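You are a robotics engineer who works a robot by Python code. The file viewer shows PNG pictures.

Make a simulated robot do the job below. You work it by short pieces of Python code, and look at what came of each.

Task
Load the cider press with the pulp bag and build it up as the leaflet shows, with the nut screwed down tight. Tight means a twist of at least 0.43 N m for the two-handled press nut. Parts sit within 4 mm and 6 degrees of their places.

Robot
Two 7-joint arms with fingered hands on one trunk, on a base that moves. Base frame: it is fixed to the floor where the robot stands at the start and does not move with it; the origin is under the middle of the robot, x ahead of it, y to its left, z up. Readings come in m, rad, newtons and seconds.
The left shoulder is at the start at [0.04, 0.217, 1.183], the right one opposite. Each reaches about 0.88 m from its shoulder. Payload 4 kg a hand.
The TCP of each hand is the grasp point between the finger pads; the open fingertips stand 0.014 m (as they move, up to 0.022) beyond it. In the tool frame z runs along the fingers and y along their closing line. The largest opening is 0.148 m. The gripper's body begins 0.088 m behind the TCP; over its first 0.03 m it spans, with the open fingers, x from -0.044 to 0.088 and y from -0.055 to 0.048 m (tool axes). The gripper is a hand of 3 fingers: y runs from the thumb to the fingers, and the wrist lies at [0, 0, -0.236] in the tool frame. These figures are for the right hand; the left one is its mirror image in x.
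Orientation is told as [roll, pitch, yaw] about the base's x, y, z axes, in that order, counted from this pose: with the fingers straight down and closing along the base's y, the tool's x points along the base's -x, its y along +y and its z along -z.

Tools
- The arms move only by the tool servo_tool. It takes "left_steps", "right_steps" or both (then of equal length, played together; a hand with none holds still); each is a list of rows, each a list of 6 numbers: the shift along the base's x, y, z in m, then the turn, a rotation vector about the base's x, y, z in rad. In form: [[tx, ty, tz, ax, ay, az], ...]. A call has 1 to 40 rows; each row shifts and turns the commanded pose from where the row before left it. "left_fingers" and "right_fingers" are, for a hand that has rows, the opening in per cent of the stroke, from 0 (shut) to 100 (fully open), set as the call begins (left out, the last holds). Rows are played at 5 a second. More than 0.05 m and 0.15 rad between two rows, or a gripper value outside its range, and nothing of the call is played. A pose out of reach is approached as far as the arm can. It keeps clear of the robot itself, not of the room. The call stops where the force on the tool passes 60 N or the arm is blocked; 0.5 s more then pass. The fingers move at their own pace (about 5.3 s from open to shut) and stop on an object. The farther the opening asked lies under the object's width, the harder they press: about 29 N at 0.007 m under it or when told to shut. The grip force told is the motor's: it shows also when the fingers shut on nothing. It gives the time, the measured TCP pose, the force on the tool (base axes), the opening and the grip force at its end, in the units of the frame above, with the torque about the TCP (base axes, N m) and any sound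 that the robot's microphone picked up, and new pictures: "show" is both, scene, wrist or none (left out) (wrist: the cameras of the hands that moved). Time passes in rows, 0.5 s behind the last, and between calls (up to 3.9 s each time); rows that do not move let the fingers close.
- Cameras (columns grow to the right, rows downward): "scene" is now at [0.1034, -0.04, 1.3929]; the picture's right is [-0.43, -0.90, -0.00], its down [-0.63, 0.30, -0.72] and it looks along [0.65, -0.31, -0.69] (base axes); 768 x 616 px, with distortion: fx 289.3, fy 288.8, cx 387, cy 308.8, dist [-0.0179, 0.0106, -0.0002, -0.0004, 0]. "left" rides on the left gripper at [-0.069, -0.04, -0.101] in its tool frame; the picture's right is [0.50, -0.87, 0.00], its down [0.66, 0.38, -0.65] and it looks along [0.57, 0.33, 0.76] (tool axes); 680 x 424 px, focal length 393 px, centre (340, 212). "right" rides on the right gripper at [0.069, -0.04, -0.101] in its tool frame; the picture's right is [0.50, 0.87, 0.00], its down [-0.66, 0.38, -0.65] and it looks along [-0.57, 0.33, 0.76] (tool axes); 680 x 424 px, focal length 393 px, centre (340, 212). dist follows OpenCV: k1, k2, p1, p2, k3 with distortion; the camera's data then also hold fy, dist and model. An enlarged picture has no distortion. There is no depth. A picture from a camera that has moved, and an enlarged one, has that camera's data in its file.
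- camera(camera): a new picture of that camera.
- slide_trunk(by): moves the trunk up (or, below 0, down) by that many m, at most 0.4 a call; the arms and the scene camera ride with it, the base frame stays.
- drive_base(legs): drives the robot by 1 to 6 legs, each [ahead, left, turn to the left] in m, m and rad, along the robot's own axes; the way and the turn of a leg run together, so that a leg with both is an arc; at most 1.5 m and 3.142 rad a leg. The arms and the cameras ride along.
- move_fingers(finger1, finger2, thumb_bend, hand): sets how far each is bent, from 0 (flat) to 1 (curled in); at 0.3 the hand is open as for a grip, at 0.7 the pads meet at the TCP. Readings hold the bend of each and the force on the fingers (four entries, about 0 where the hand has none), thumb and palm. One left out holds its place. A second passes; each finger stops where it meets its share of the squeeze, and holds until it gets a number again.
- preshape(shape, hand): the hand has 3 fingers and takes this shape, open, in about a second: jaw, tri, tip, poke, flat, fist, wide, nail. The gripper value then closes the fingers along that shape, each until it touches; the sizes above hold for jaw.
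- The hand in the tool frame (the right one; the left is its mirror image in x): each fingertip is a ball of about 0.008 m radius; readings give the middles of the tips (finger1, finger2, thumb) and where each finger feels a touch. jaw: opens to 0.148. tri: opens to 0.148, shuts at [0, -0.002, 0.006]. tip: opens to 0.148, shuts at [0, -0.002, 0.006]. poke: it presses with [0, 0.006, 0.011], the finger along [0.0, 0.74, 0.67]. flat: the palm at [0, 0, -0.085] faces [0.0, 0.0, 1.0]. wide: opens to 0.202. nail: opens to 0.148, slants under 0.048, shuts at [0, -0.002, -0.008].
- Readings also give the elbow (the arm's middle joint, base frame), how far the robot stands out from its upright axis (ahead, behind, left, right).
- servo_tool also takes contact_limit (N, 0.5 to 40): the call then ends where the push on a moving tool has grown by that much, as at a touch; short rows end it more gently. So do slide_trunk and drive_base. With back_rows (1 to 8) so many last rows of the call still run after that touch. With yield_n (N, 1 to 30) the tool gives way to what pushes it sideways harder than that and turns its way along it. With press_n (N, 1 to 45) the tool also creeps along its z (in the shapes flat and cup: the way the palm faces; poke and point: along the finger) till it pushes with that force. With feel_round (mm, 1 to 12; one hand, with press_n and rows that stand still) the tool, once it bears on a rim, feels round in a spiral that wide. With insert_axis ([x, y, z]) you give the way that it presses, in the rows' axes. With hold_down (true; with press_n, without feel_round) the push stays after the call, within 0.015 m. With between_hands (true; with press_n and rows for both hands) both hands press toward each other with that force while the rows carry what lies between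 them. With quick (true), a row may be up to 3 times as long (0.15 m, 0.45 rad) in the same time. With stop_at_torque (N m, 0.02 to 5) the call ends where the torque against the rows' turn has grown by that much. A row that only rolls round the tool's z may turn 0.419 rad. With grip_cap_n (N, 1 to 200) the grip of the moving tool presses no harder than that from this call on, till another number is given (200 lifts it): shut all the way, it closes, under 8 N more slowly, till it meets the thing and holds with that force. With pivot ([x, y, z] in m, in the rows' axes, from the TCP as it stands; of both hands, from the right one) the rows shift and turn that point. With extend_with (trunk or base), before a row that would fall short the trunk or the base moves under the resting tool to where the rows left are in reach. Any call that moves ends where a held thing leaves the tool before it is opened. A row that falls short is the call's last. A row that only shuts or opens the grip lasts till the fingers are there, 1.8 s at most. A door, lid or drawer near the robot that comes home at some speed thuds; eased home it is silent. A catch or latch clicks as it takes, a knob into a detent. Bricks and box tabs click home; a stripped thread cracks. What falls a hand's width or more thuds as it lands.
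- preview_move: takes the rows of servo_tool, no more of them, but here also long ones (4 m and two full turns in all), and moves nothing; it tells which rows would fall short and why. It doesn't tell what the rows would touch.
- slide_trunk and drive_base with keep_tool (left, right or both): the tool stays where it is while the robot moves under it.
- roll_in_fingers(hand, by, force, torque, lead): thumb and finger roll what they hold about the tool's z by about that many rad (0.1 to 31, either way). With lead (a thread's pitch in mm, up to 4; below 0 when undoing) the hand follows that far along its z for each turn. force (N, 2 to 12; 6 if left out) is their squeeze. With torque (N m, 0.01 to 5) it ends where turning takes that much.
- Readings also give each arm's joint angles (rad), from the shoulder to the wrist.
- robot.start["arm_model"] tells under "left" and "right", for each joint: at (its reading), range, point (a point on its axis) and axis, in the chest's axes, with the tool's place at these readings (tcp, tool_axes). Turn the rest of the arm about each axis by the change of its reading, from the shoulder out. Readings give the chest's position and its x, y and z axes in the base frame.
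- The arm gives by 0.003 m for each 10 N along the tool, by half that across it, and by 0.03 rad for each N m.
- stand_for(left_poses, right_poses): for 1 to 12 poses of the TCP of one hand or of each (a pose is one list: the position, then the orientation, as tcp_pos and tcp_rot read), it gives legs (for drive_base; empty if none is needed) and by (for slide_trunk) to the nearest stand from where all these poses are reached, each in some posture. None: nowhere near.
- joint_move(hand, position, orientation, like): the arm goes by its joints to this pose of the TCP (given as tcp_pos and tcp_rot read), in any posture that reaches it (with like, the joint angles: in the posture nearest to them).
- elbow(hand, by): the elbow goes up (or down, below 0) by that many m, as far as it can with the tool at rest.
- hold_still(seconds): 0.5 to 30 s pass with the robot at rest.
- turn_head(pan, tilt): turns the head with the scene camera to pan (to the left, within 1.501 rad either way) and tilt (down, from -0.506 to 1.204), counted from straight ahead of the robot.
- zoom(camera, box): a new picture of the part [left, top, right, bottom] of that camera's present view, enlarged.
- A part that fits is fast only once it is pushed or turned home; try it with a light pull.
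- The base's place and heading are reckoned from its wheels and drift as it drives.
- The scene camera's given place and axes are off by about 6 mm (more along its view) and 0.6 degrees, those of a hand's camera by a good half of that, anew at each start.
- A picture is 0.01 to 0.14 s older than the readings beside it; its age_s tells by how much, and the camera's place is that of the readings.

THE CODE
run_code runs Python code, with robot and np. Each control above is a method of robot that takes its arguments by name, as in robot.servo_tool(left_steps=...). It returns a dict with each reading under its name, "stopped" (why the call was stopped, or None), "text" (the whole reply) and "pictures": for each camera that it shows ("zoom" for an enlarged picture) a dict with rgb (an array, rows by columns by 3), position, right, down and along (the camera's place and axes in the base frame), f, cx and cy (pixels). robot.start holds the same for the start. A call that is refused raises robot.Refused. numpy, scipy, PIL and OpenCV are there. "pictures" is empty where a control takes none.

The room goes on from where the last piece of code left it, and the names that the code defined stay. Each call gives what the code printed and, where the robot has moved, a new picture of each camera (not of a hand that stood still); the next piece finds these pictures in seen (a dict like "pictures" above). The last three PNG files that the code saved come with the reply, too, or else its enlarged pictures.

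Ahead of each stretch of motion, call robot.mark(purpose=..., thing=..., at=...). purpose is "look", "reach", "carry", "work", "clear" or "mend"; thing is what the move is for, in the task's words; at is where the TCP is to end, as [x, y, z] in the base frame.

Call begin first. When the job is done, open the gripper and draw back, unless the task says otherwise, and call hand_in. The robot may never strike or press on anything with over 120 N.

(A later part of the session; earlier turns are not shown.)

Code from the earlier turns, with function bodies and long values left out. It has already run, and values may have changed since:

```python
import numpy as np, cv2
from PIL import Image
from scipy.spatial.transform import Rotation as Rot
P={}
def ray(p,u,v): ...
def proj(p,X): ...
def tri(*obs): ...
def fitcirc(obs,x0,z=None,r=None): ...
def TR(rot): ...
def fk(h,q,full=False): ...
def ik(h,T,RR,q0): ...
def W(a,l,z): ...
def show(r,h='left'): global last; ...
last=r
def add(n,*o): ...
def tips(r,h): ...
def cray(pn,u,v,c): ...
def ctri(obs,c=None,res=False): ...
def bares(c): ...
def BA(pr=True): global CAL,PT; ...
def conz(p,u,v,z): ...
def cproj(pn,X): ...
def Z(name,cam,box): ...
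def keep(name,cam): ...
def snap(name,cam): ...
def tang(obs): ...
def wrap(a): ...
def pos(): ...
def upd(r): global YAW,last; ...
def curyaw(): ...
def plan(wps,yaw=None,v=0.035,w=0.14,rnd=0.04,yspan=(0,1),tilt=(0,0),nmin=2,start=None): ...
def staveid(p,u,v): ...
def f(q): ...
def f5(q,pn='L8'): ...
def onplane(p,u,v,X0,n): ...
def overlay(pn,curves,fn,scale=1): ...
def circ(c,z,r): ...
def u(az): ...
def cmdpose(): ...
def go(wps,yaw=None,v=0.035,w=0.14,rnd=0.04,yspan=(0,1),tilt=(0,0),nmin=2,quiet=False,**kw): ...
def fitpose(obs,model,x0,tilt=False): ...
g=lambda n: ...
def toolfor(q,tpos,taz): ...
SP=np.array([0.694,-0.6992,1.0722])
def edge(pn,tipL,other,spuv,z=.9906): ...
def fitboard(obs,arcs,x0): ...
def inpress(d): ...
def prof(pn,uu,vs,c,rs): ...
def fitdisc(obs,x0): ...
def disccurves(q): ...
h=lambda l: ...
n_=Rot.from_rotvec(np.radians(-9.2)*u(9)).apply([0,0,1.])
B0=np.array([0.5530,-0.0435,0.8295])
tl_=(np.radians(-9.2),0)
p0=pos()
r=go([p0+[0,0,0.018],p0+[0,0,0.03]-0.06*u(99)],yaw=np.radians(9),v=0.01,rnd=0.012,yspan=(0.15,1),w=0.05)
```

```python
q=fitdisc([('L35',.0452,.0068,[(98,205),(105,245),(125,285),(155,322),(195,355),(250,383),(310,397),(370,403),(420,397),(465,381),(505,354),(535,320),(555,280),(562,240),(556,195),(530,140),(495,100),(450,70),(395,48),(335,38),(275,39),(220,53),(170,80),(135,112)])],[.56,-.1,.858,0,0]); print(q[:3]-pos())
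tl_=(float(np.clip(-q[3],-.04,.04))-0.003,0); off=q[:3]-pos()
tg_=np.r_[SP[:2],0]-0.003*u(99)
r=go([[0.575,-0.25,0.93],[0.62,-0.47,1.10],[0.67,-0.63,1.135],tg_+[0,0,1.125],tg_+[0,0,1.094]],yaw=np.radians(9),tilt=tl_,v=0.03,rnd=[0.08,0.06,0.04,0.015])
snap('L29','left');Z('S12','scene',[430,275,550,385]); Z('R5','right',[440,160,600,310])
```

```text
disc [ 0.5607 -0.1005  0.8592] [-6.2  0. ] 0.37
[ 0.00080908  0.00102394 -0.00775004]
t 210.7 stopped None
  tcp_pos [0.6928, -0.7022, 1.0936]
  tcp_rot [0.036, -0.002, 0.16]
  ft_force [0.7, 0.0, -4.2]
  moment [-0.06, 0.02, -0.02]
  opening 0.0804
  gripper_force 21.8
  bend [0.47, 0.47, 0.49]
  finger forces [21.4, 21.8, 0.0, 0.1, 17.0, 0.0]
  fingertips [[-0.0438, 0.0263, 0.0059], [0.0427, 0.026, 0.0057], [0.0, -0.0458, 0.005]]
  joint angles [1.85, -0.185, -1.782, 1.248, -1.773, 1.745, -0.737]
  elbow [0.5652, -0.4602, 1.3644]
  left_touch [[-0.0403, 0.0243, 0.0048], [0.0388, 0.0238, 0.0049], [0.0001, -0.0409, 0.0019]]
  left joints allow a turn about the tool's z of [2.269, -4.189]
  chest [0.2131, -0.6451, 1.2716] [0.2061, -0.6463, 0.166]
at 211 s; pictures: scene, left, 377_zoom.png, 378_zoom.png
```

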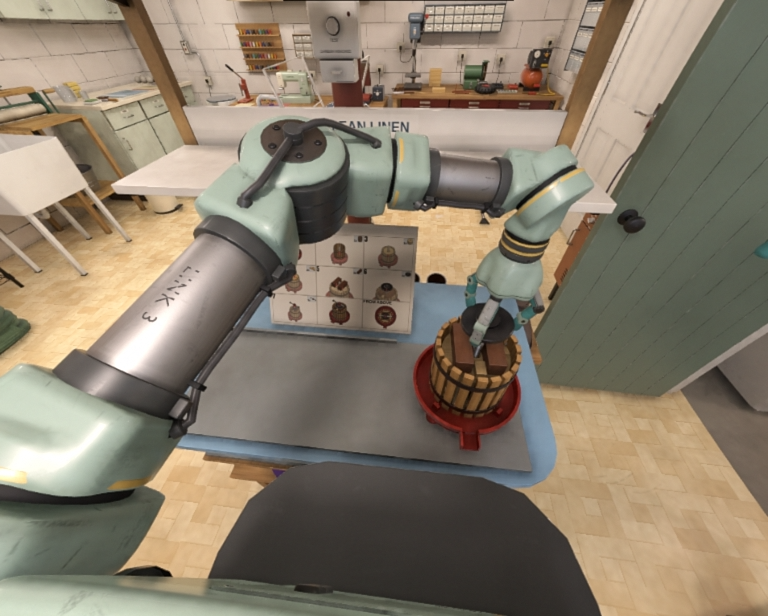

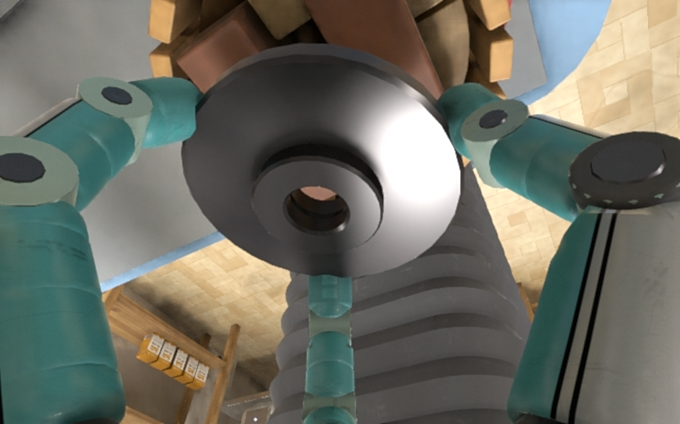

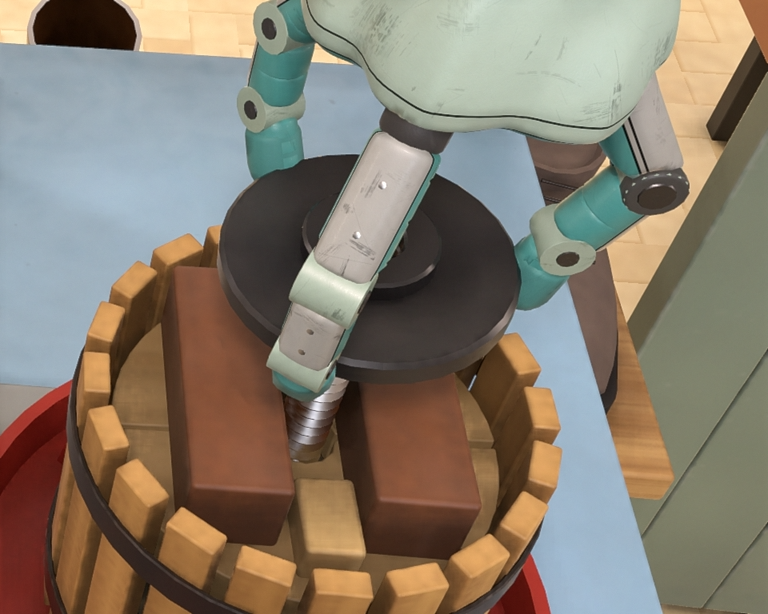

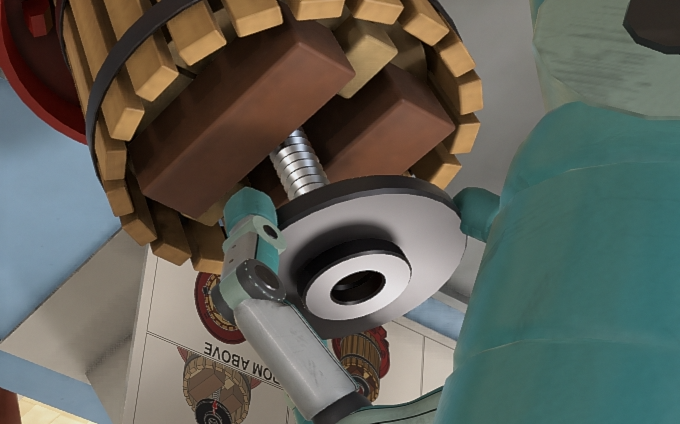

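```python
o=[('S12',.0452,.0068,[(219,245),(232,205),(270,174),(320,156),(450,183),(490,215),(515,255),(519,290),(503,330),(460,360),(400,371),(240,308)]),('S12',.0205,.0155,[(303,232),(315,207),(425,215),(441,250),(430,275),(395,290)]),
('R5',.0205,.0155,[(306,298),(320,274),(350,257),(385,252),(411,270),(400,295),(365,315),(330,320)]),('R5',.0452,.0068,[(290,225),(340,203),(390,194),(435,200),(465,230),(460,265),(430,300),(390,323)])]
q=fitdisc(o,[.695,-.7,1.085,0,0]); SPs=np.array([0.6956,-0.6999,1.0723]); print((q[:3]-SPs).round(4))
print('left',conz('L29',318,209,q[2]+0.0165))
```

```text
disc [ 0.6943 -0.7003  1.0856] [-4.3  0.3] 1.3
[-0.0013 -0.0004  0.0133]
left [ 0.69649067 -0.70155444  1.10214379]
at 211 s; pictures: none, as the robot has not moved
```

```python
tg_=pos()+[0.0008,0.0009,0]
r=go([tg_+[0,0,-0.005],[tg_[0],tg_[1],1.0455]],yaw=np.radians(9),tilt=(0.055,0),yspan=(0,0.2),rnd=0.002,v=0.005,contact_limit=6)
snap('L29','left');Z('S12','scene',[430,275,550,385]); Z('R5','right',[440,160,600,310])
```

```text
t 213.6 stopped None
  tcp_pos [0.6952, -0.7007, 1.0464]
  tcp_rot [0.057, -0.004, 0.159]
  ft_force [0.0, -2.4, -3.9]
  moment [0.0, 0.0, 0.01]
  opening 0.0804
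  gripper_force 21.8
  bend [0.47, 0.47, 0.49]
  finger forces [20.8, 21.5, 0.1, 0.0, 17.7, 0.0]
  fingertips [[-0.0438, 0.0263, 0.0059], [0.0427, 0.026, 0.0057], [0.0, -0.0458, 0.005]]
  joint angles [1.773, -0.197, -1.831, 1.255, -1.813, 1.686, -0.689]
  elbow [0.571, -0.4652, 1.3358]
  left_touch [[-0.0402, 0.0238, 0.0051], [0.0389, 0.0241, 0.0047], [-0.0004, -0.0414, 0.0006]]
  left joints allow a turn about the tool's z of [2.269, -4.189]
  chest [0.2132, -0.6454, 1.2716] [0.2061, -0.6463, 0.166]
at 214 s; pictures: scene, left, 383_zoom.png, 384_zoom.png
```

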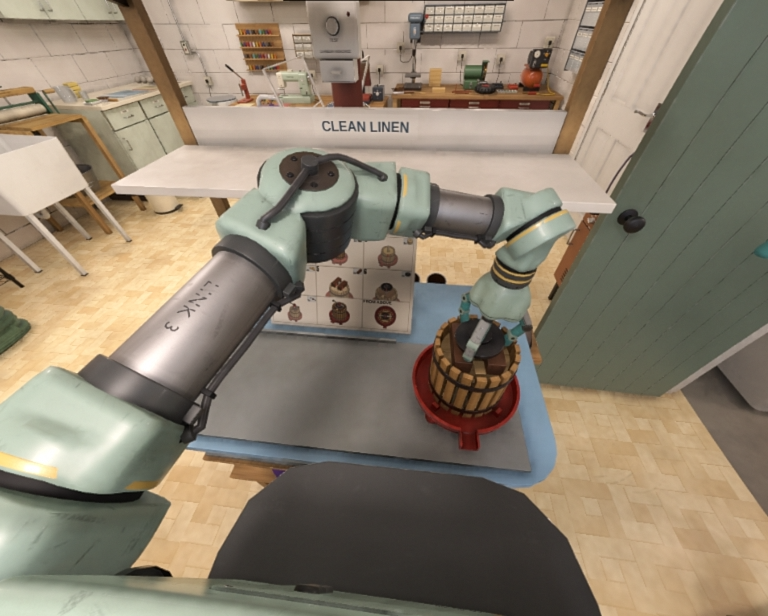

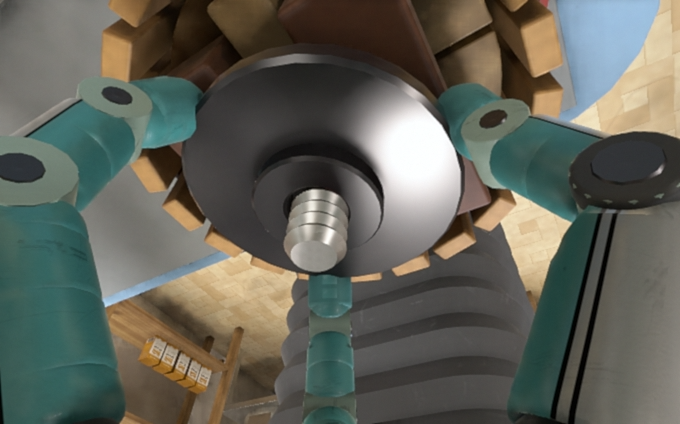

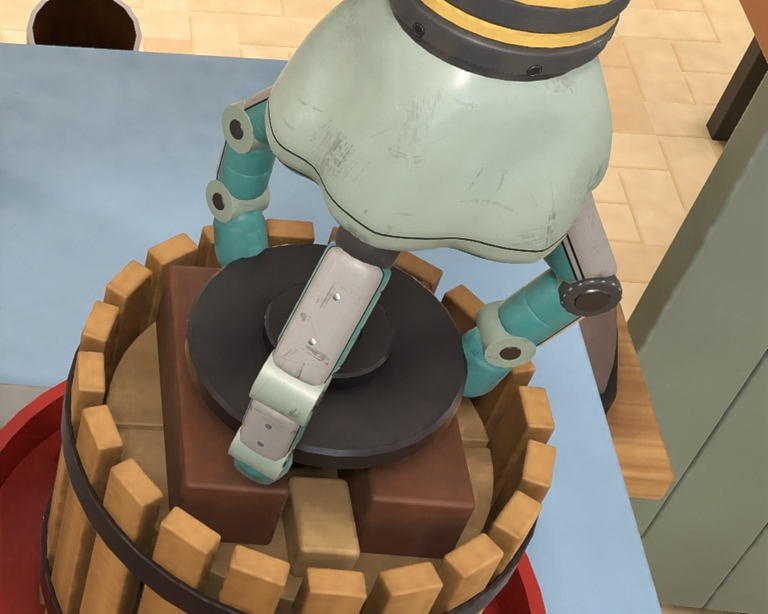

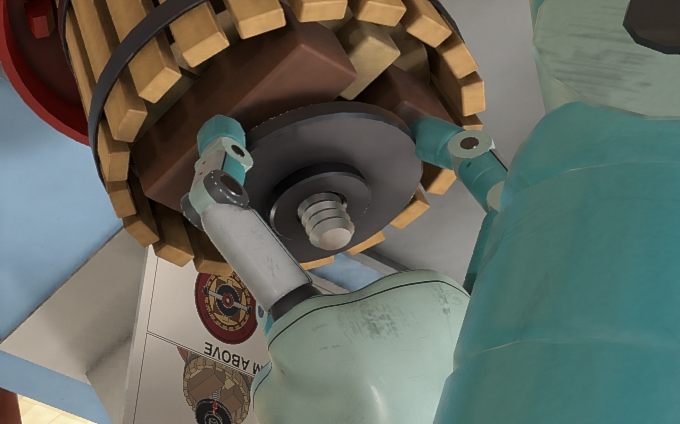

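```python
r=upd(robot.servo_tool(left_steps=[[0,-0.001,-0.0015,0,0,0]]))
robot.mark(purpose='clear',thing='pressure disc',at=[0.69,-0.70,1.12])
r=upd(robot.servo_tool(left_steps=[[0]*6]*2,left_fingers=70)); show(r)
snap('L36','left'); Image.fromarray(P['L36']['rgb']).save('l36.png')
keep('S16','scene')
print([conz('S16',*uv,0).round(2) for uv in [(215,560),(245,503),(280,478),(230,478),(165,445)]])
wps=[[0.692,-0.70,1.125],[0.55,-0.45,1.13],[0.36,-0.15,1.05]]
rows=plan(wps,np.radians(100),0.04,0.148,[0.025,0.1],(0.15,1),(0,0),start=cmdpose()); pv=robot.preview_move(left_steps=rows); print(len(rows),pv['text'])
```

```text
t 216.5 stopped None
  tcp_pos [0.6935, -0.7028, 1.0438]
  tcp_rot [0.057, -0.004, 0.159]
  ft_force [-0.6, -0.3, -0.4]
  moment [0.0, 0.02, -0.02]
  opening 0.1039
  gripper_force 0.1
  bend [0.42, 0.42, 0.42]
  finger forces [0.1, 0.1, 0.0, 0.0, 0.1, 0.1]
  fingertips [[-0.0524, 0.0308, 0.0061], [0.0517, 0.0305, 0.0055], [0.0001, -0.0601, 0.0058]]
  joint angles [1.77, -0.202, -1.833, 1.255, -1.815, 1.684, -0.684]
  elbow [0.5711, -0.4647, 1.3342]
  left_mean force [0.32, 0.26, -1.61]
  right_mean force [0.1, 0.07, 0.09]
  left joints allow a turn about the tool's z of [2.269, -4.189]
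  chest [0.2136, -0.6448, 1.2718] [0.2061, -0.6463, 0.166]
[array([0.2 , 0.06, 0.  ]), array([0.4 , 0.06, 0.  ]), array([ 0.52, -0.04,  0.  ]), array([0.46, 0.18, 0.  ]), array([ 0.5 ,  0.58, -0.  ])]
21 every row is in reach
left fingertips at the last pose, as now bent (base frame): [[0.321, -0.104, 1.044], [0.339, -0.206, 1.045], [0.419, -0.14, 1.044]]
at 217 s; pictures: scene, left, l36.png
```

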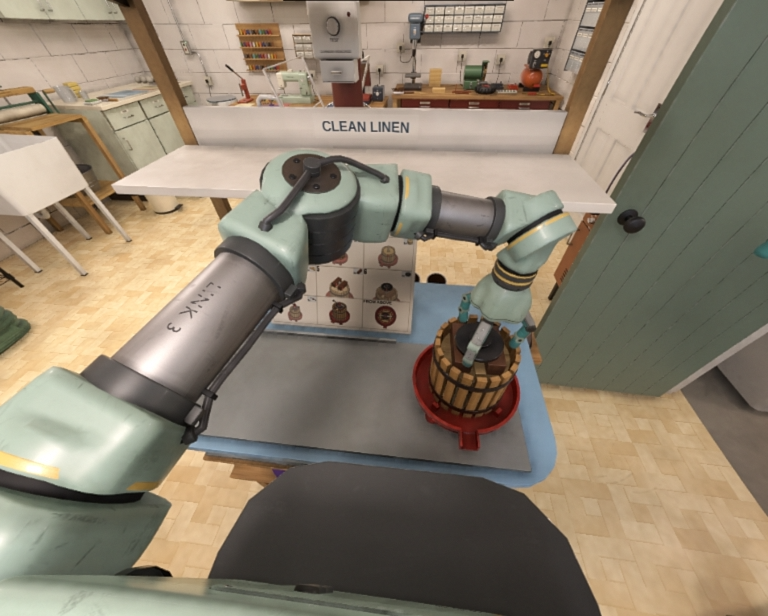

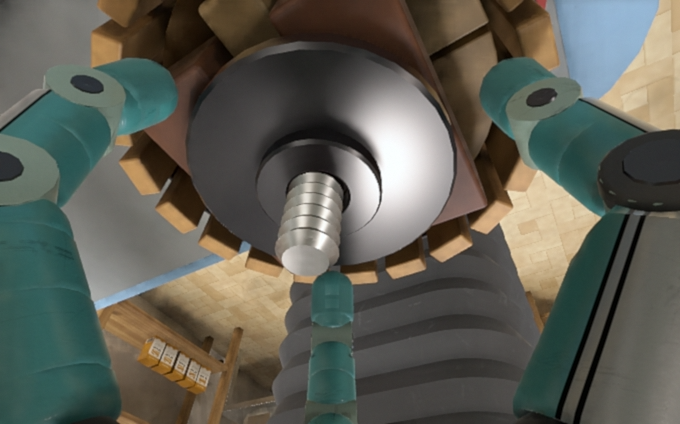

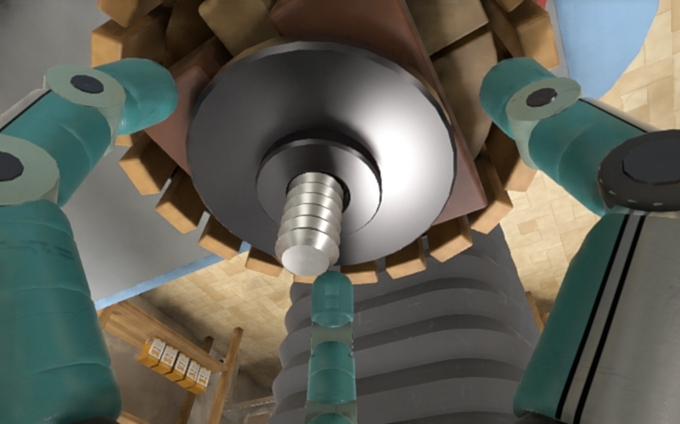

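```python
print('behind',[conz('L0',*uv,0).round(2) for uv in [(268,185),(232,213),(178,184),(378,277),(462,265),(485,216),(575,180)]])
wps=[[0.692,-0.70,1.125],[0.55,-0.42,1.12],[0.40,-0.13,1.0]]
robot.mark(purpose='mend',thing='two-handled press nut',at=wps[-1])
rows=plan(wps,np.radians(9),0.04,0.148,[0.025,0.1],(0.2,1),(-0.15,-0.45),start=cmdpose()); pv=robot.preview_move(left_steps=rows); print(len(rows),pv['text'])
Rt=TR([-0.15,-0.45,np.radians(9)]); print('cam',np.array(wps[-1])+Rt@[-.069,-.04,-.101],Rt@[.57,.33,.76],'wrist',np.array(wps[-1])+Rt@[0,0,-.236])
```

```text
behind [array([-0.11,  0.62,  0.  ]), array([-0.15,  0.83,  0.  ]), array([0.07, 0.91, 0.  ]), array([-0.8 ,  0.51,  0.  ]), array([-0.93,  0.14,  0.  ]), array([-0.69, -0.04,  0.  ]), array([-0.69, -0.39,  0.  ])]
21 left hand would fall short: row 13, 14, 15, 16, 17, 18, 19, 20 (row 13: joint 4 at its end (1 is at the shoulder); short by 0.02 m and 0.017 rad; another posture of the arm reaches the last pose; with extend_with the robot looks for a place from which the rows are in reach)
left fingertips at the last pose, as now bent (base frame): [[0.446, -0.093, 1.014], [0.354, -0.108, 0.968], [0.408, -0.189, 1.003]]
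cam [ 0.4197205  -0.15163904  1.12531901] [-0.19618914  0.18429977 -0.96899093] wrist [ 0.29423339 -0.11104477  1.21011931]
at 217 s; pictures: scene
```

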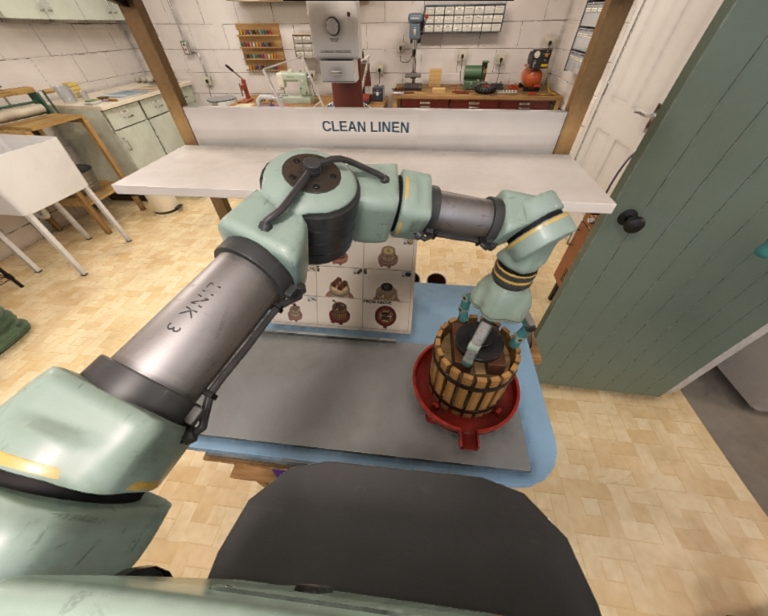

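```python
Rm=Rot.from_rotvec(np.radians(18)*u(9))*Rot.from_euler('z',np.radians(125)); e=Rm.as_euler('xyz'); print(e)
wps=[[0.692,-0.70,1.125],[0.60,-0.15,1.12],[0.33,0.12,1.03]]
robot.mark(purpose='mend',thing='two-handled press nut',at=wps[-1])
rows=plan(wps,e[2],0.045,0.148,[0.025,0.18],(0.15,1),e[:2],start=cmdpose()); pv=robot.preview_move(left_steps=rows); print(len(rows),pv['text'])
assert 'every row is in reach' in pv
r=upd(robot.servo_tool(left_steps=rows)); show(r)
snap('L37','left');Z('S13','scene',[425,305,530,400]); Z('R5','right',[440,130,600,290])
```

```text
[-0.14148374 -0.28144349  2.2017367 ]
25 every row is in reach
left fingertips at the last pose, as now bent (base frame): [[0.276, 0.146, 1.035], [0.335, 0.065, 1.006], [0.379, 0.155, 1.033]]
t 222.7 stopped None
  tcp_pos [0.3313, 0.1218, 1.032]
  tcp_rot [-0.139, -0.28, 2.201]
  ft_force [0.4, -0.6, 0.0]
  moment [-0.03, -0.03, 0.0]
  opening 0.1043
  gripper_force 0.1
  bend [0.42, 0.42, 0.42]
  finger forces [0.0, 0.0, 0.0, 0.0, 0.1, 0.1]
  fingertips [[-0.0524, 0.0308, 0.0061], [0.0517, 0.0305, 0.0055], [0.0001, -0.0601, 0.0058]]
  joint angles [1.937, 1.843, -1.859, 1.635, -2.592, 1.922, -0.382]
  elbow [0.0928, -0.0762, 1.2404]
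  left joints allow a turn about the tool's z of [2.793, -3.491]
  chest [0.2121, -0.6407, 1.2729] [0.2061, -0.6463, 0.166]
at 223 s; pictures: scene, left, 399_zoom.png, 400_zoom.png
```

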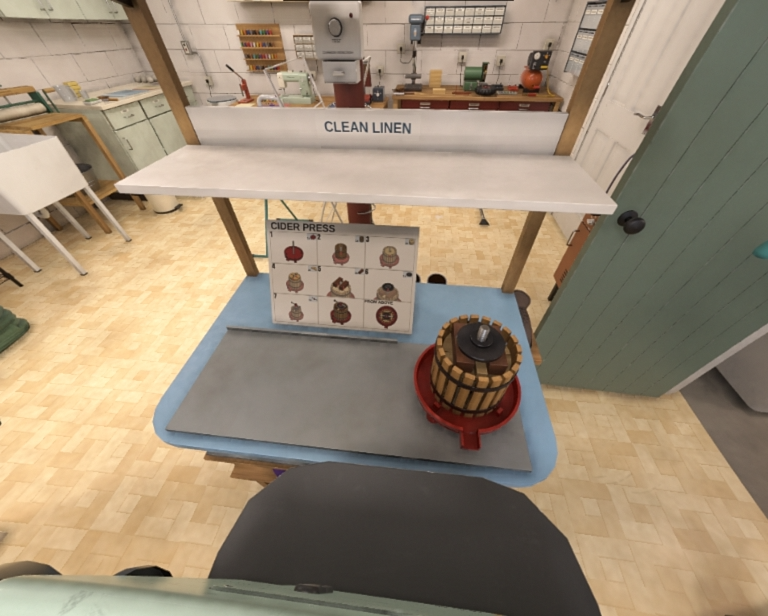

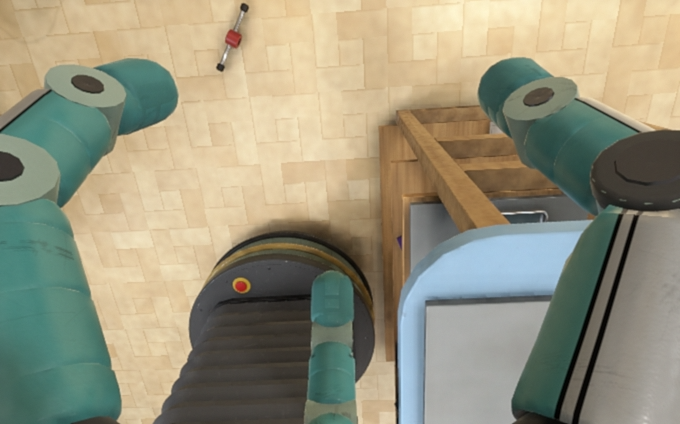

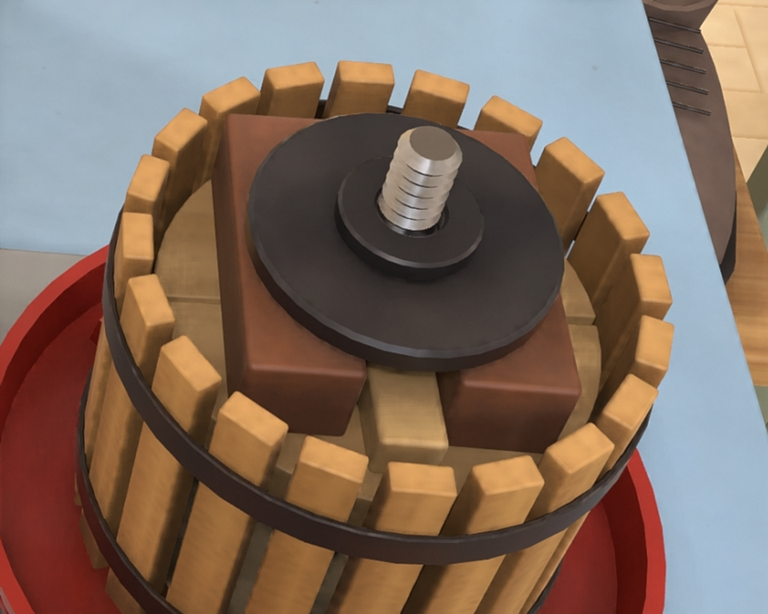

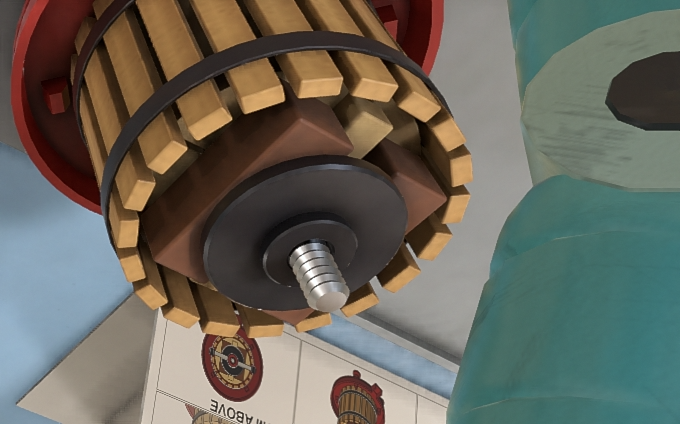

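```python
Z('N4','left',[195,0,275,78])
print([conz('L37',*uv,0.015).round(3) for uv in [(233,39),(245,7),(220,67)]])
print('base edge',[conz('L37',*uv,0.0).round(3) for uv in [(290,230),(220,262),(360,265)]],'leg',conz('L37',398,111,0).round(3))
q=fitdisc([('S13',.0452,.0068,[(247,212),(262,163),(310,126),(370,113),(480,142),(540,200),(564,265),(550,315),(500,347),(420,358),(330,328),(268,272)]),('R5',.0452,.0068,[(203,255),(215,215),(260,178),(320,163),(380,178),(408,220),(390,262),(270,310),(220,293)])],[.695,-.7,1.025,0,0]); print(q[:3]-ctri([('S13',433,143),('R5',332,302)])[0])
nut0=conz('L37',233,39,0.015)
for ps in (0,60,120,180):
    r=robot.stand_for(left_poses=[[nut0[0],nut0[1],0.03,0,0,np.radians(ps)],[nut0[0],nut0[1],0.15,0,0,np.radians(ps)]]); print(ps,r['legs'],r['by'])
```

```text
[array([0.021, 0.158, 0.015]), array([0.052, 0.237, 0.015]), array([-0.016,  0.084,  0.015])]
base edge [array([ 0.196, -0.395,  0.   ]), array([-0.035, -0.539,  0.   ]), array([ 0.436, -0.499,  0.   ])] leg [0.486 0.013 0.   ]
disc [ 0.6959 -0.6988  1.0257] [ 1.8 -1.4] 1.01
[-0.00056061 -0.00042255 -0.04612735]
0 None None
60 None None
120 None None
180 None None
at 223 s; pictures: scene, 402_zoom.png
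```

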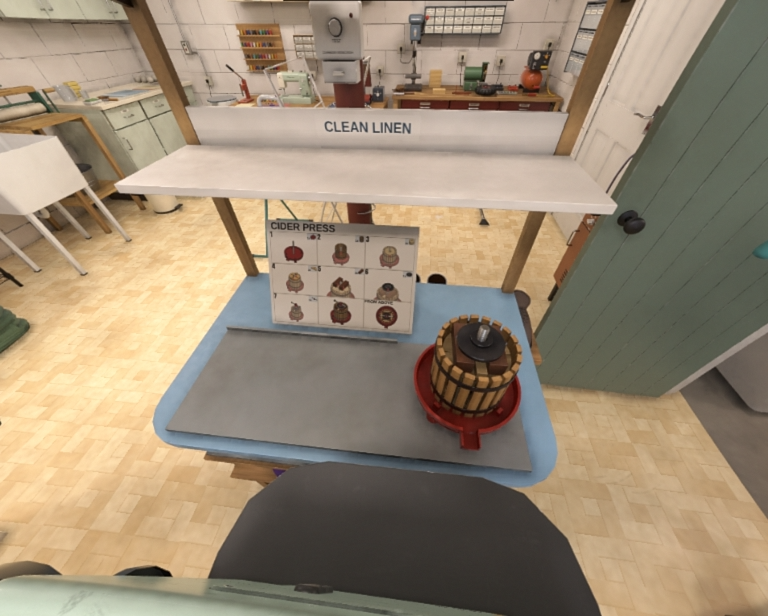

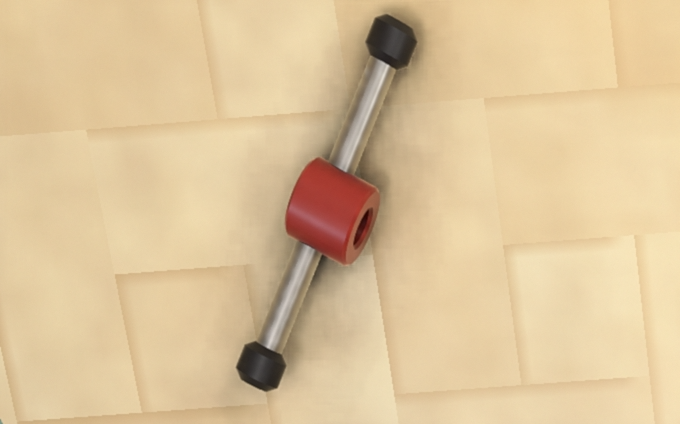

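```python
for z in (0.03,0.08,0.15,0.25):
    for e in ([0,0,1.0],[0.4,0,0],[0,-0.4,1.57]):
        r=robot.stand_for(left_poses=[[nut0[0],nut0[1],z]+e]); print(z,e,r['legs'],r['by'])
for (x,y) in ((0.04,0.40),(0.15,0.40),(0.25,0.33),(0.05,0.48),(-0.1,0.4)):
    for ps in (0,90):
        q_,e=ik('left',np.array([x,y,0.028-0.83]),TR([0,0,np.radians(ps)]),np.array([0.3,0.4,-1.6,0.7,-2.2,0.7,0]))
        print(x,y,ps,q_.round(2),round(e,4),fk('left',q_,True)[2][3].round(2))
```

```text
0.03 [0, 0, 1.0] None None
0.03 [0.4, 0, 0] None None
0.03 [0, -0.4, 1.57] None None
0.08 [0, 0, 1.0] [[0.0, 0.45, 0.0]] -0.4
0.08 [0.4, 0, 0] [[-0.075, 0.375, 0.0]] -0.4
0.08 [0, -0.4, 1.57] [[-0.075, 0.375, 0.0]] -0.4
0.15 [0, 0, 1.0] [[0.0, 0.45, 0.0]] -0.4
0.15 [0.4, 0, 0] [[-0.075, 0.375, 0.0]] -0.4
0.15 [0, -0.4, 1.57] [[-0.075, 0.375, 0.0]] -0.4
0.25 [0, 0, 1.0] [[0.0, 0.3, 0.0]] -0.4
0.25 [0.4, 0, 0] [[0.0, 0.225, 0.0]] -0.4
0.25 [0, -0.4, 1.57] [[0.0, 0.225, 0.0]] -0.4
0.04 0.4 0 [-0.2   0.7  -1.09  1.   -2.81  0.35 -0.86] 0.0013 [-0.01  0.43 -0.29]
0.04 0.4 90 [-0.27  0.66 -0.9   1.   -2.74  0.4   0.47] 0.0005 [-0.03  0.43 -0.3 ]
0.15 0.4 0 [ 0.32  0.68 -1.88  0.9  -2.59  0.24 -0.42] 0.0001 [ 0.12  0.43 -0.29]
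0.15 0.4 90 [ 0.07  0.68 -1.24  0.9  -2.45  0.44  0.43] 0.0003 [ 0.07  0.43 -0.3 ]
0.25 0.33 0 [ 0.49  0.51 -1.97  0.81 -2.18  0.37 -0.76] 0.0005 [ 0.18  0.37 -0.3 ]
0.25 0.33 90 [ 0.3   0.52 -1.39  0.8  -2.41  0.59  0.43] 0.0002 [ 0.14  0.38 -0.31]
0.05 0.48 0 [ 0.06  0.74 -1.69  0.71 -2.61 -0.03 -0.43] 0.0002 [ 0.05  0.44 -0.29]
0.05 0.48 90 [ 0.1   0.74 -1.8   0.72 -1.94 -0.06  0.57] 0.0012 [ 0.06  0.44 -0.29]
-0.1 0.4 0 [-0.55  0.55 -0.65  0.86 -2.81  0.14 -1.14] 0.0011 [-0.11  0.39 -0.29]
-0.1 0.4 90 [-0.2   0.67 -1.67  0.86 -0.81 -0.38 -0.51] 0.0011 [-0.03  0.42 -0.3 ]
at 223 s; pictures: scene
```

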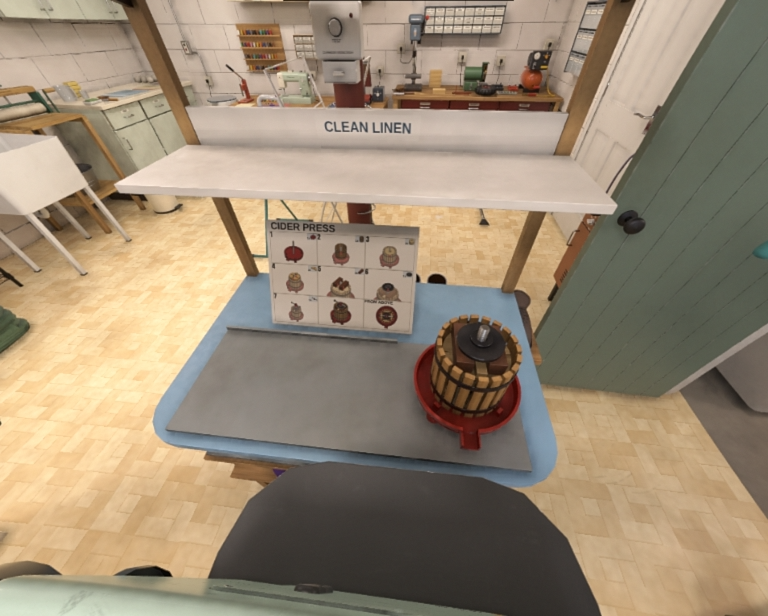

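```python
top=fitcirc([('s2',[(465,372),(480,342),(517,330),(556,343),(569,372),(555,402),(517,415),(480,403)]),('r2',[(369,108),(378,88),(400,80),(421,88),(428,103),(419,121),(396,130),(376,123)]),('E1',[(432,275),(450,232),(490,205),(530,201),(557,232),(545,275),(505,305),(460,312)])],[.477,-.183,.859,.02]); print(top)
c=top[0]
print('bottom',prof('s2',521,[459],c,[c[3]]),prof('E1',512,[347],c,[c[3]]),prof('r2',395,[57],c,[c[3]]))
# rod axis height from two views
def lineplane(pn,a,b_):
    o,d1=cray(pn,*a,CAL);o,d2=cray(pn,*b_,CAL); n=np.cross(d1,d2);n/=np.linalg.norm(n); return n,n@o
pl=[lineplane('s2',(362,475),(668,305)),lineplane('r2',(308,69),(485,126)),lineplane('E1',(310,246),(695,291))]
for n,d in pl: print('rod z at hub axis',round((d-n[:2]@c[:2])/n[2],4))
print('rod dia',np.linalg.norm(np.cross(conz('E1',380,235,.849)-cray('E1',378,271,CAL)[0],cray('E1',378,271,CAL)[1])))
Z('N5','left',[221,26,247,52])
Image.fromarray(cv2.resize(P['E1']['rgb'][170:370,380:640],None,fx=3,fy=3,interpolation=cv2.INTER_CUBIC)).save('e1.png'); Image.fromarray(P['N5']['rgb']).save('n5.png')
```

```text
(array([ 0.4767, -0.1831,  0.8588,  0.0203]), 0.0007)
bottom [np.float64(0.8298)] [np.float64(0.8299)] [np.float64(0.8295)]
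rod z at hub axis 0.8478
rod z at hub axis 0.8485
rod z at hub axis 0.8472
rod dia 0.012054723692068753
at 223 s; pictures: e1.png, n5.png
```

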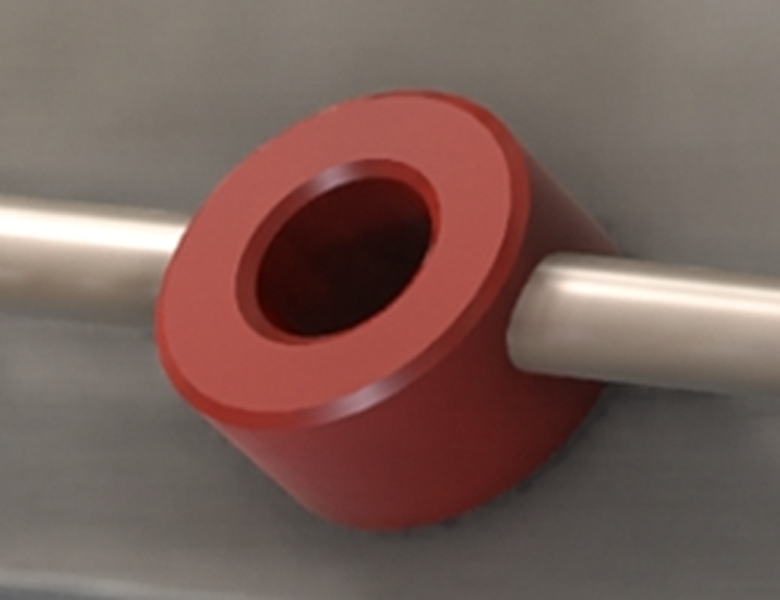

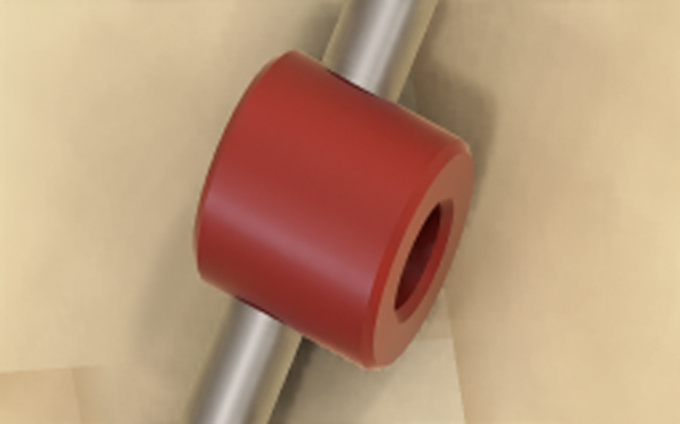

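```python
robot.mark(purpose='mend',thing='two-handled press nut',at=[0.02,0.158,0.03])
r=upd(robot.drive_base(legs=[[-0.200,0.424,0]],keep_tool='left')); show(r); print(r['right_tcp_pos'],r['trunk travel left (down, up)'])
snap('L38','left')
wps=[[0.22,0.18,0.80],[0.04,0.17,0.58]]
rows=plan(wps,np.radians(126),0.04,0.148,0.1,(0,1),(0,0),start=cmdpose()); pv=robot.preview_move(left_steps=rows); print(len(rows),pv['text'])
```

```text
t 232.8 stopped None
  tcp_pos [0.3259, 0.1191, 1.032]
  tcp_rot [-0.136, -0.283, 2.204]
  ft_force [0.2, 0.7, 1.0]
  moment [0.04, -0.01, 0.0]
  opening 0.1043
  gripper_force 0.0
  bend [0.42, 0.42, 0.42]
  finger forces [0.1, 0.0, 0.0, 0.0, 0.0, 0.0]
  fingertips [[-0.0524, 0.0308, 0.0061], [0.0517, 0.0305, 0.0055], [0.0001, -0.0601, 0.0058]]
  joint angles [1.738, 0.846, -1.855, 2.009, -2.354, 2.049, 0.908]
  elbow [0.1567, 0.2607, 1.3087]
  chest [-0.0571, -0.2563, 1.2736] [-0.0578, -0.2576, 0.167]
[0.3635, -0.629, 1.29] [-0.443, 0.062]
16 every row is in reach
left fingertips at the last pose, as now bent (base frame): [[-0.015, 0.195, 0.574], [0.046, 0.11, 0.575], [0.088, 0.205, 0.575]]
at 233 s; pictures: scene, right, left
```

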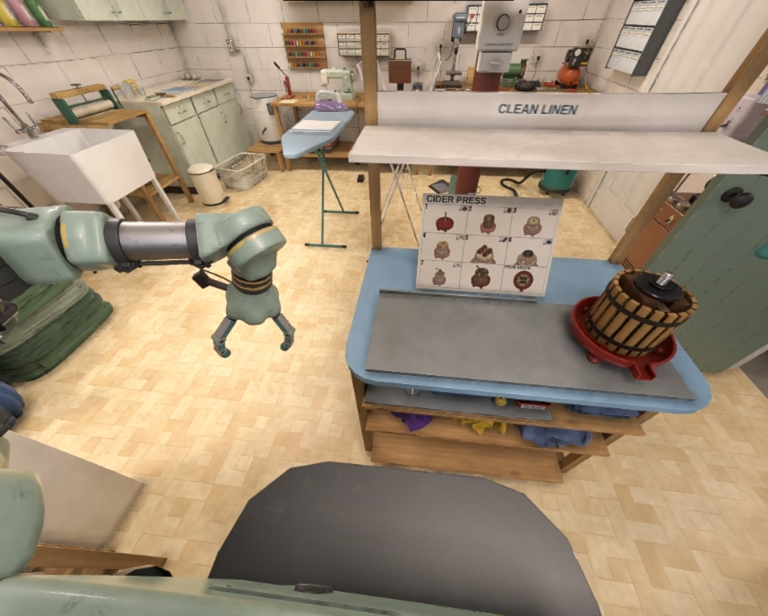

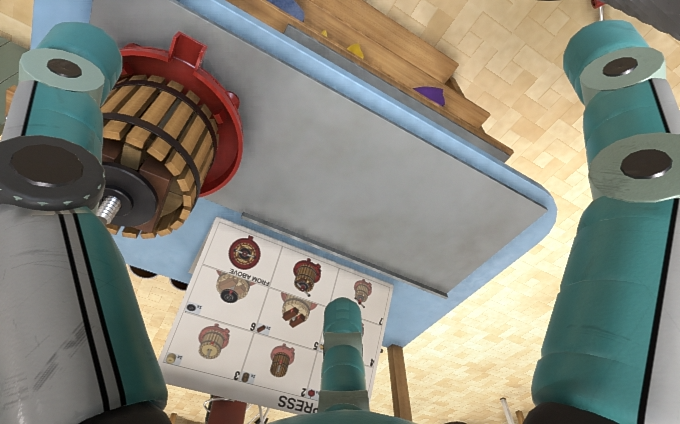

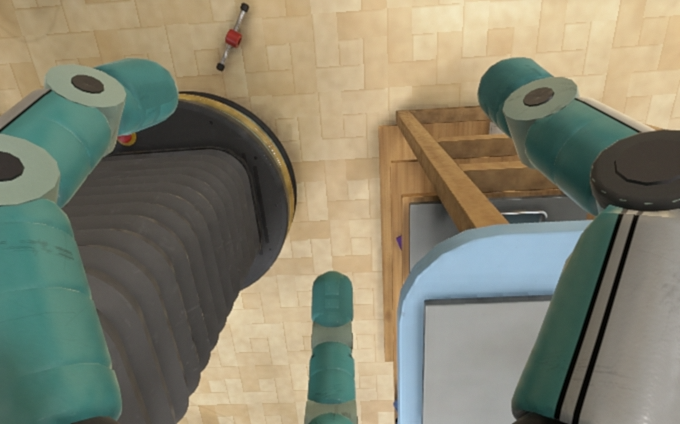

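```python
keep('R7','right')
ae=[(conz('R7',*uv,0.82)@u(10)).round(3) for uv in [(300,45),(520,165)]]; ar=(tips(last,'right')@u(10)).max(); print(ae,ar)
assert min(ae)-ar>0.04
nut0=conz('L38',233,38,0.02); print(nut0)
hv=nut0+[0,0,0]
r=go([[0.22,0.18,0.80],[hv[0],hv[1],0.56]],yaw=np.radians(126),v=0.04,rnd=0.1,left_fingers=100)
r=upd(robot.slide_trunk(by=-0.39)); show(r)
r=upd(robot.slide_trunk(by=r['trunk travel left (down, up)'][0]+0.003)); show(r)
snap('L39','left')
```

```text
[np.float64(0.368), np.float64(0.363)] 0.3198295997359349
[0.01826117 0.15942228 0.02      ]
t 237.3 stopped None
  tcp_pos [0.0176, 0.1584, 0.559]
  tcp_rot [0.001, -0.002, 2.196]
  ft_force [0.2, 0.8, -0.3]
  moment [0.02, -0.02, 0.03]
  opening 0.1478
  gripper_force 0.1
  bend [0.3, 0.3, 0.3]
  finger forces [0.0, 0.0, 0.0, 0.1, 0.0, 0.1]
  fingertips [[-0.0711, 0.0407, 0.0059], [0.0713, 0.0411, 0.0059], [-0.0004, -0.0822, 0.0066]]
  joint angles [0.208, 0.976, -1.552, 1.471, -2.862, 0.63, 1.473]
  elbow [-0.0603, 0.2533, 1.0469]
  left joints allow a turn about the tool's z of [4.538, -2.618]
  chest [-0.0592, -0.2567, 1.2725] [-0.0578, -0.2576, 0.167]
t 242.6 stopped None
  tcp_pos [0.0179, 0.1592, 0.1688]
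  tcp_rot [0.001, -0.002, 2.196]
  ft_force [0.2, -0.8, -0.5]
  moment [0.04, 0.03, 0.01]
  opening 0.1478
  gripper_force 0.0
  bend [0.3, 0.3, 0.3]
  finger forces [0.1, 0.0, 0.0, 0.0, 0.0, 0.0]
  fingertips [[-0.0711, 0.0407, 0.0059], [0.0713, 0.0411, 0.0059], [-0.0004, -0.0822, 0.0066]]
  joint angles [0.199, 0.976, -1.534, 1.473, -2.857, 0.635, 1.456]
  elbow [-0.0598, 0.2529, 0.6553]
  chest [-0.0605, -0.2564, 0.8814] [-0.0577, -0.2576, 0.167]
t 243.9 stopped None
  tcp_pos [0.0179, 0.1594, 0.1209]
  tcp_rot [0.001, -0.002, 2.196]
  ft_force [-0.2, 1.1, -0.5]
  moment [0.02, -0.03, 0.01]
  opening 0.1478
  gripper_force 0.1
  bend [0.3, 0.3, 0.3]
  finger forces [0.1, 0.0, 0.0, 0.1, 0.0, 0.1]
  fingertips [[-0.0711, 0.0407, 0.0059], [0.0713, 0.0411, 0.0059], [-0.0004, -0.0822, 0.0066]]
  joint angles [0.197, 0.974, -1.534, 1.468, -2.855, 0.634, 1.454]
  elbow [-0.0606, 0.2503, 0.6106]
  chest [-0.0602, -0.2569, 0.8342] [-0.0577, -0.2576, 0.167]
at 244 s; pictures: scene, right, left
```

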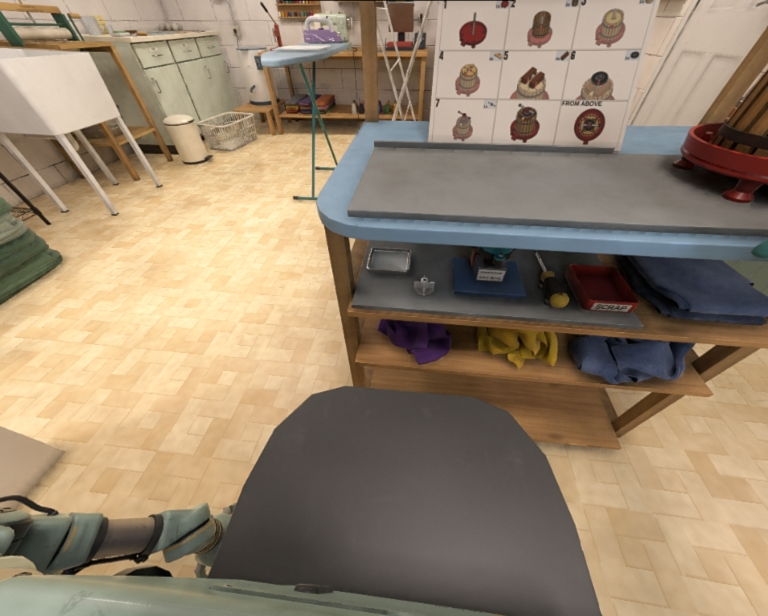

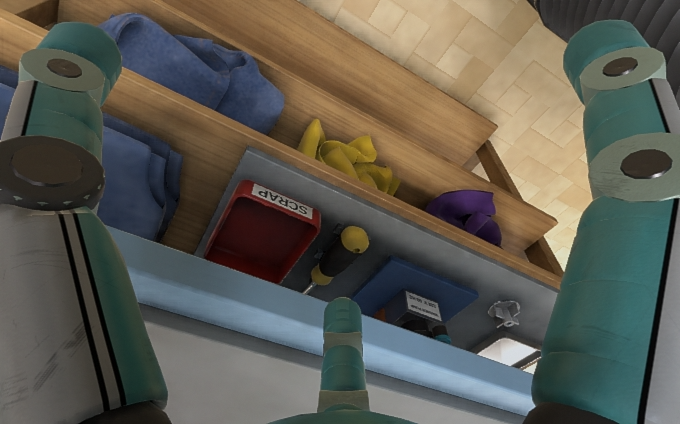

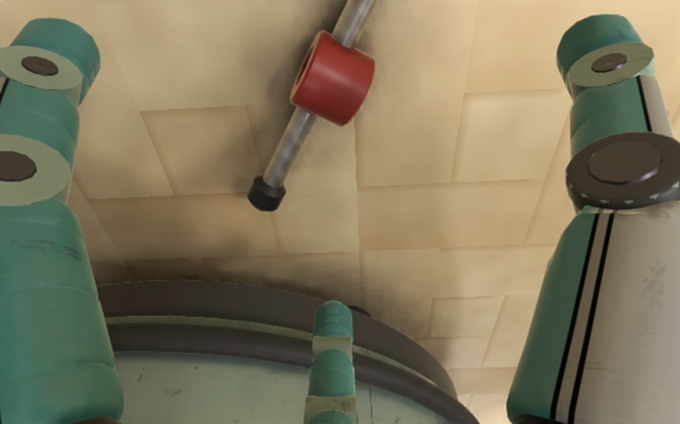

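```python
Z('N6','left',[225,0,425,220])
for t in ([0.02,0.16,0.025],[0.056,0.143,0.025]):
    rows=plan([t],np.radians(126),0.02,0.1,start=cmdpose()); pv=robot.preview_move(left_steps=rows); print(len(rows),pv['text'])
```

```text
8 every row is in reach
left fingertips at the last pose, as now bent (base frame): [[-0.055, 0.193, 0.019], [0.029, 0.079, 0.019], [0.086, 0.208, 0.019]]
8 every row is in reach
left fingertips at the last pose, as now bent (base frame): [[-0.019, 0.176, 0.019], [0.065, 0.061, 0.019], [0.123, 0.191, 0.019]]
at 244 s; pictures: scene, 433_zoom.png
```

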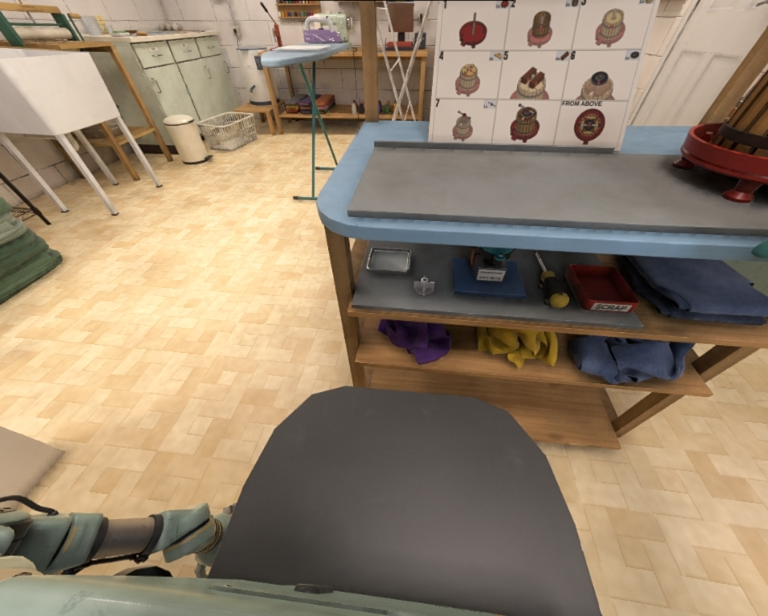

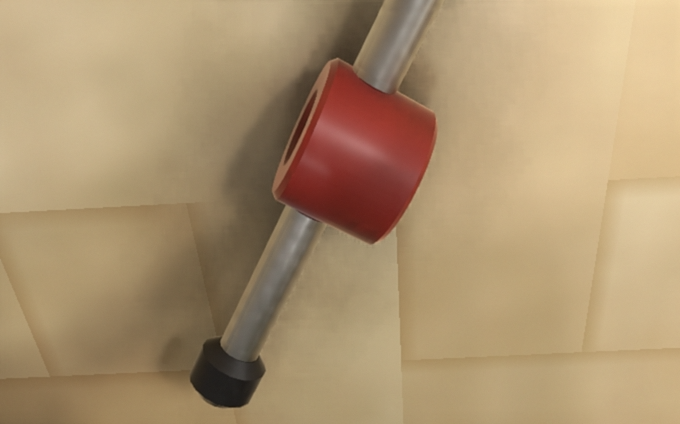

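```python
for z in (0.018,0.0205,0.023):
    hc=conz('N6',301,130,z)
    d=[abs(lineplane('N6',*l)[0]@hc-lineplane('N6',*l)[1]) for l in (((340,59),(435,112)),((275,199),(372,244)))]
    print(z,hc.round(4),np.round(d,4))
n1=lineplane('N6',(340,59),(435,112))[0];n2=lineplane('N6',(275,199),(372,244))[0]
for n in (n1,n2):
    a_=np.cross(n,[0,0,1]); print('axis az',np.degrees(np.arctan(a_[1]/a_[0])))
for z in (0.011,0.0205,0.03): print('knob',conz('N6',228,374,z).round(4))
print('rod',conz('N6',380,75,.0205),conz('N6',303,215,.0205),conz('N6',410,2,.0205))
print(ctri([('N6',228,374),('L38',220,67)]))
print('base',[conz('L39',*uv,0.02).round(3) for uv in [(110,284),(220,281),(330,300),(430,355)]])
```

```text
0.018 [0.0021 0.1607 0.018 ] [0.0203 0.0193]
0.0205 [0.0022 0.1617 0.0205] [0.02   0.0191]
0.023 [0.0023 0.1626 0.023 ] [0.0198 0.0188]
axis az -22.03741724575911
axis az -21.120782048546346
knob [-0.0198  0.0699  0.011 ]
knob [-0.0183  0.0775  0.0205]
knob [-0.0168  0.085   0.03  ]
rod [0.02141992 0.17765135 0.0205    ] [0.00390397 0.13744777 0.0205    ] [0.02664579 0.19491646 0.0205    ]
(array([-0.0162,  0.0838,  0.028 ]), [0.9, 0.9])
base [array([-0.144, -0.027,  0.02 ]), array([-0.057, -0.014,  0.02 ]), array([ 0.032, -0.029,  0.02 ]), array([ 0.136, -0.105,  0.02 ])]
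at 244 s; pictures: none, as the robot has not moved
```

```python
HC=np.array([0.0022,0.1617,0]); ax_=u(-21.6)
upd(robot.move_fingers(finger1=0.6,hand='left'))
def tcp_for(s_,z): return HC+(s_+0.0265)*ax_+[0,0,z+0.006]
robot.mark(purpose='mend',thing='two-handled press nut',at=list(tcp_for(-0.01,0.021)))
r=go([tcp_for(-0.018,0.07),tcp_for(-0.018,0.021),tcp_for(-0.012,0.021)],yaw=np.radians(128.4),v=0.015,rnd=[0.02,0.003],yspan=(0,.4),contact_limit=8)
snap('L40','left'); Z('N6','left',[190,60,430,290])
```

```text
t 250.0 stopped None
  tcp_pos [0.0166, 0.1559, 0.0279]
  tcp_rot [-0.001, -0.001, 2.244]
  ft_force [-0.4, -0.3, 0.5]
  moment [0.0, -0.02, -0.03]
  opening 0.083
  gripper_force 0.1
  bend [0.6, 0.3, 0.33]
  finger forces [0.0, 0.1, 0.0, 0.0, 0.0, 0.0]
  fingertips [[-0.0229, 0.0126, 0.0061], [0.0713, 0.0411, 0.0059], [-0.0004, -0.0822, 0.0066]]
  joint angles [0.204, 0.682, -1.627, 0.901, -2.545, 0.309, 1.388]
  elbow [-0.0355, 0.1767, 0.5366]
  left joints allow a turn about the tool's z of [5.061, -2.967]
  chest [-0.0604, -0.2564, 0.8328] [-0.0577, -0.2576, 0.167]
at 250 s; pictures: scene, left, 443_zoom.png
```

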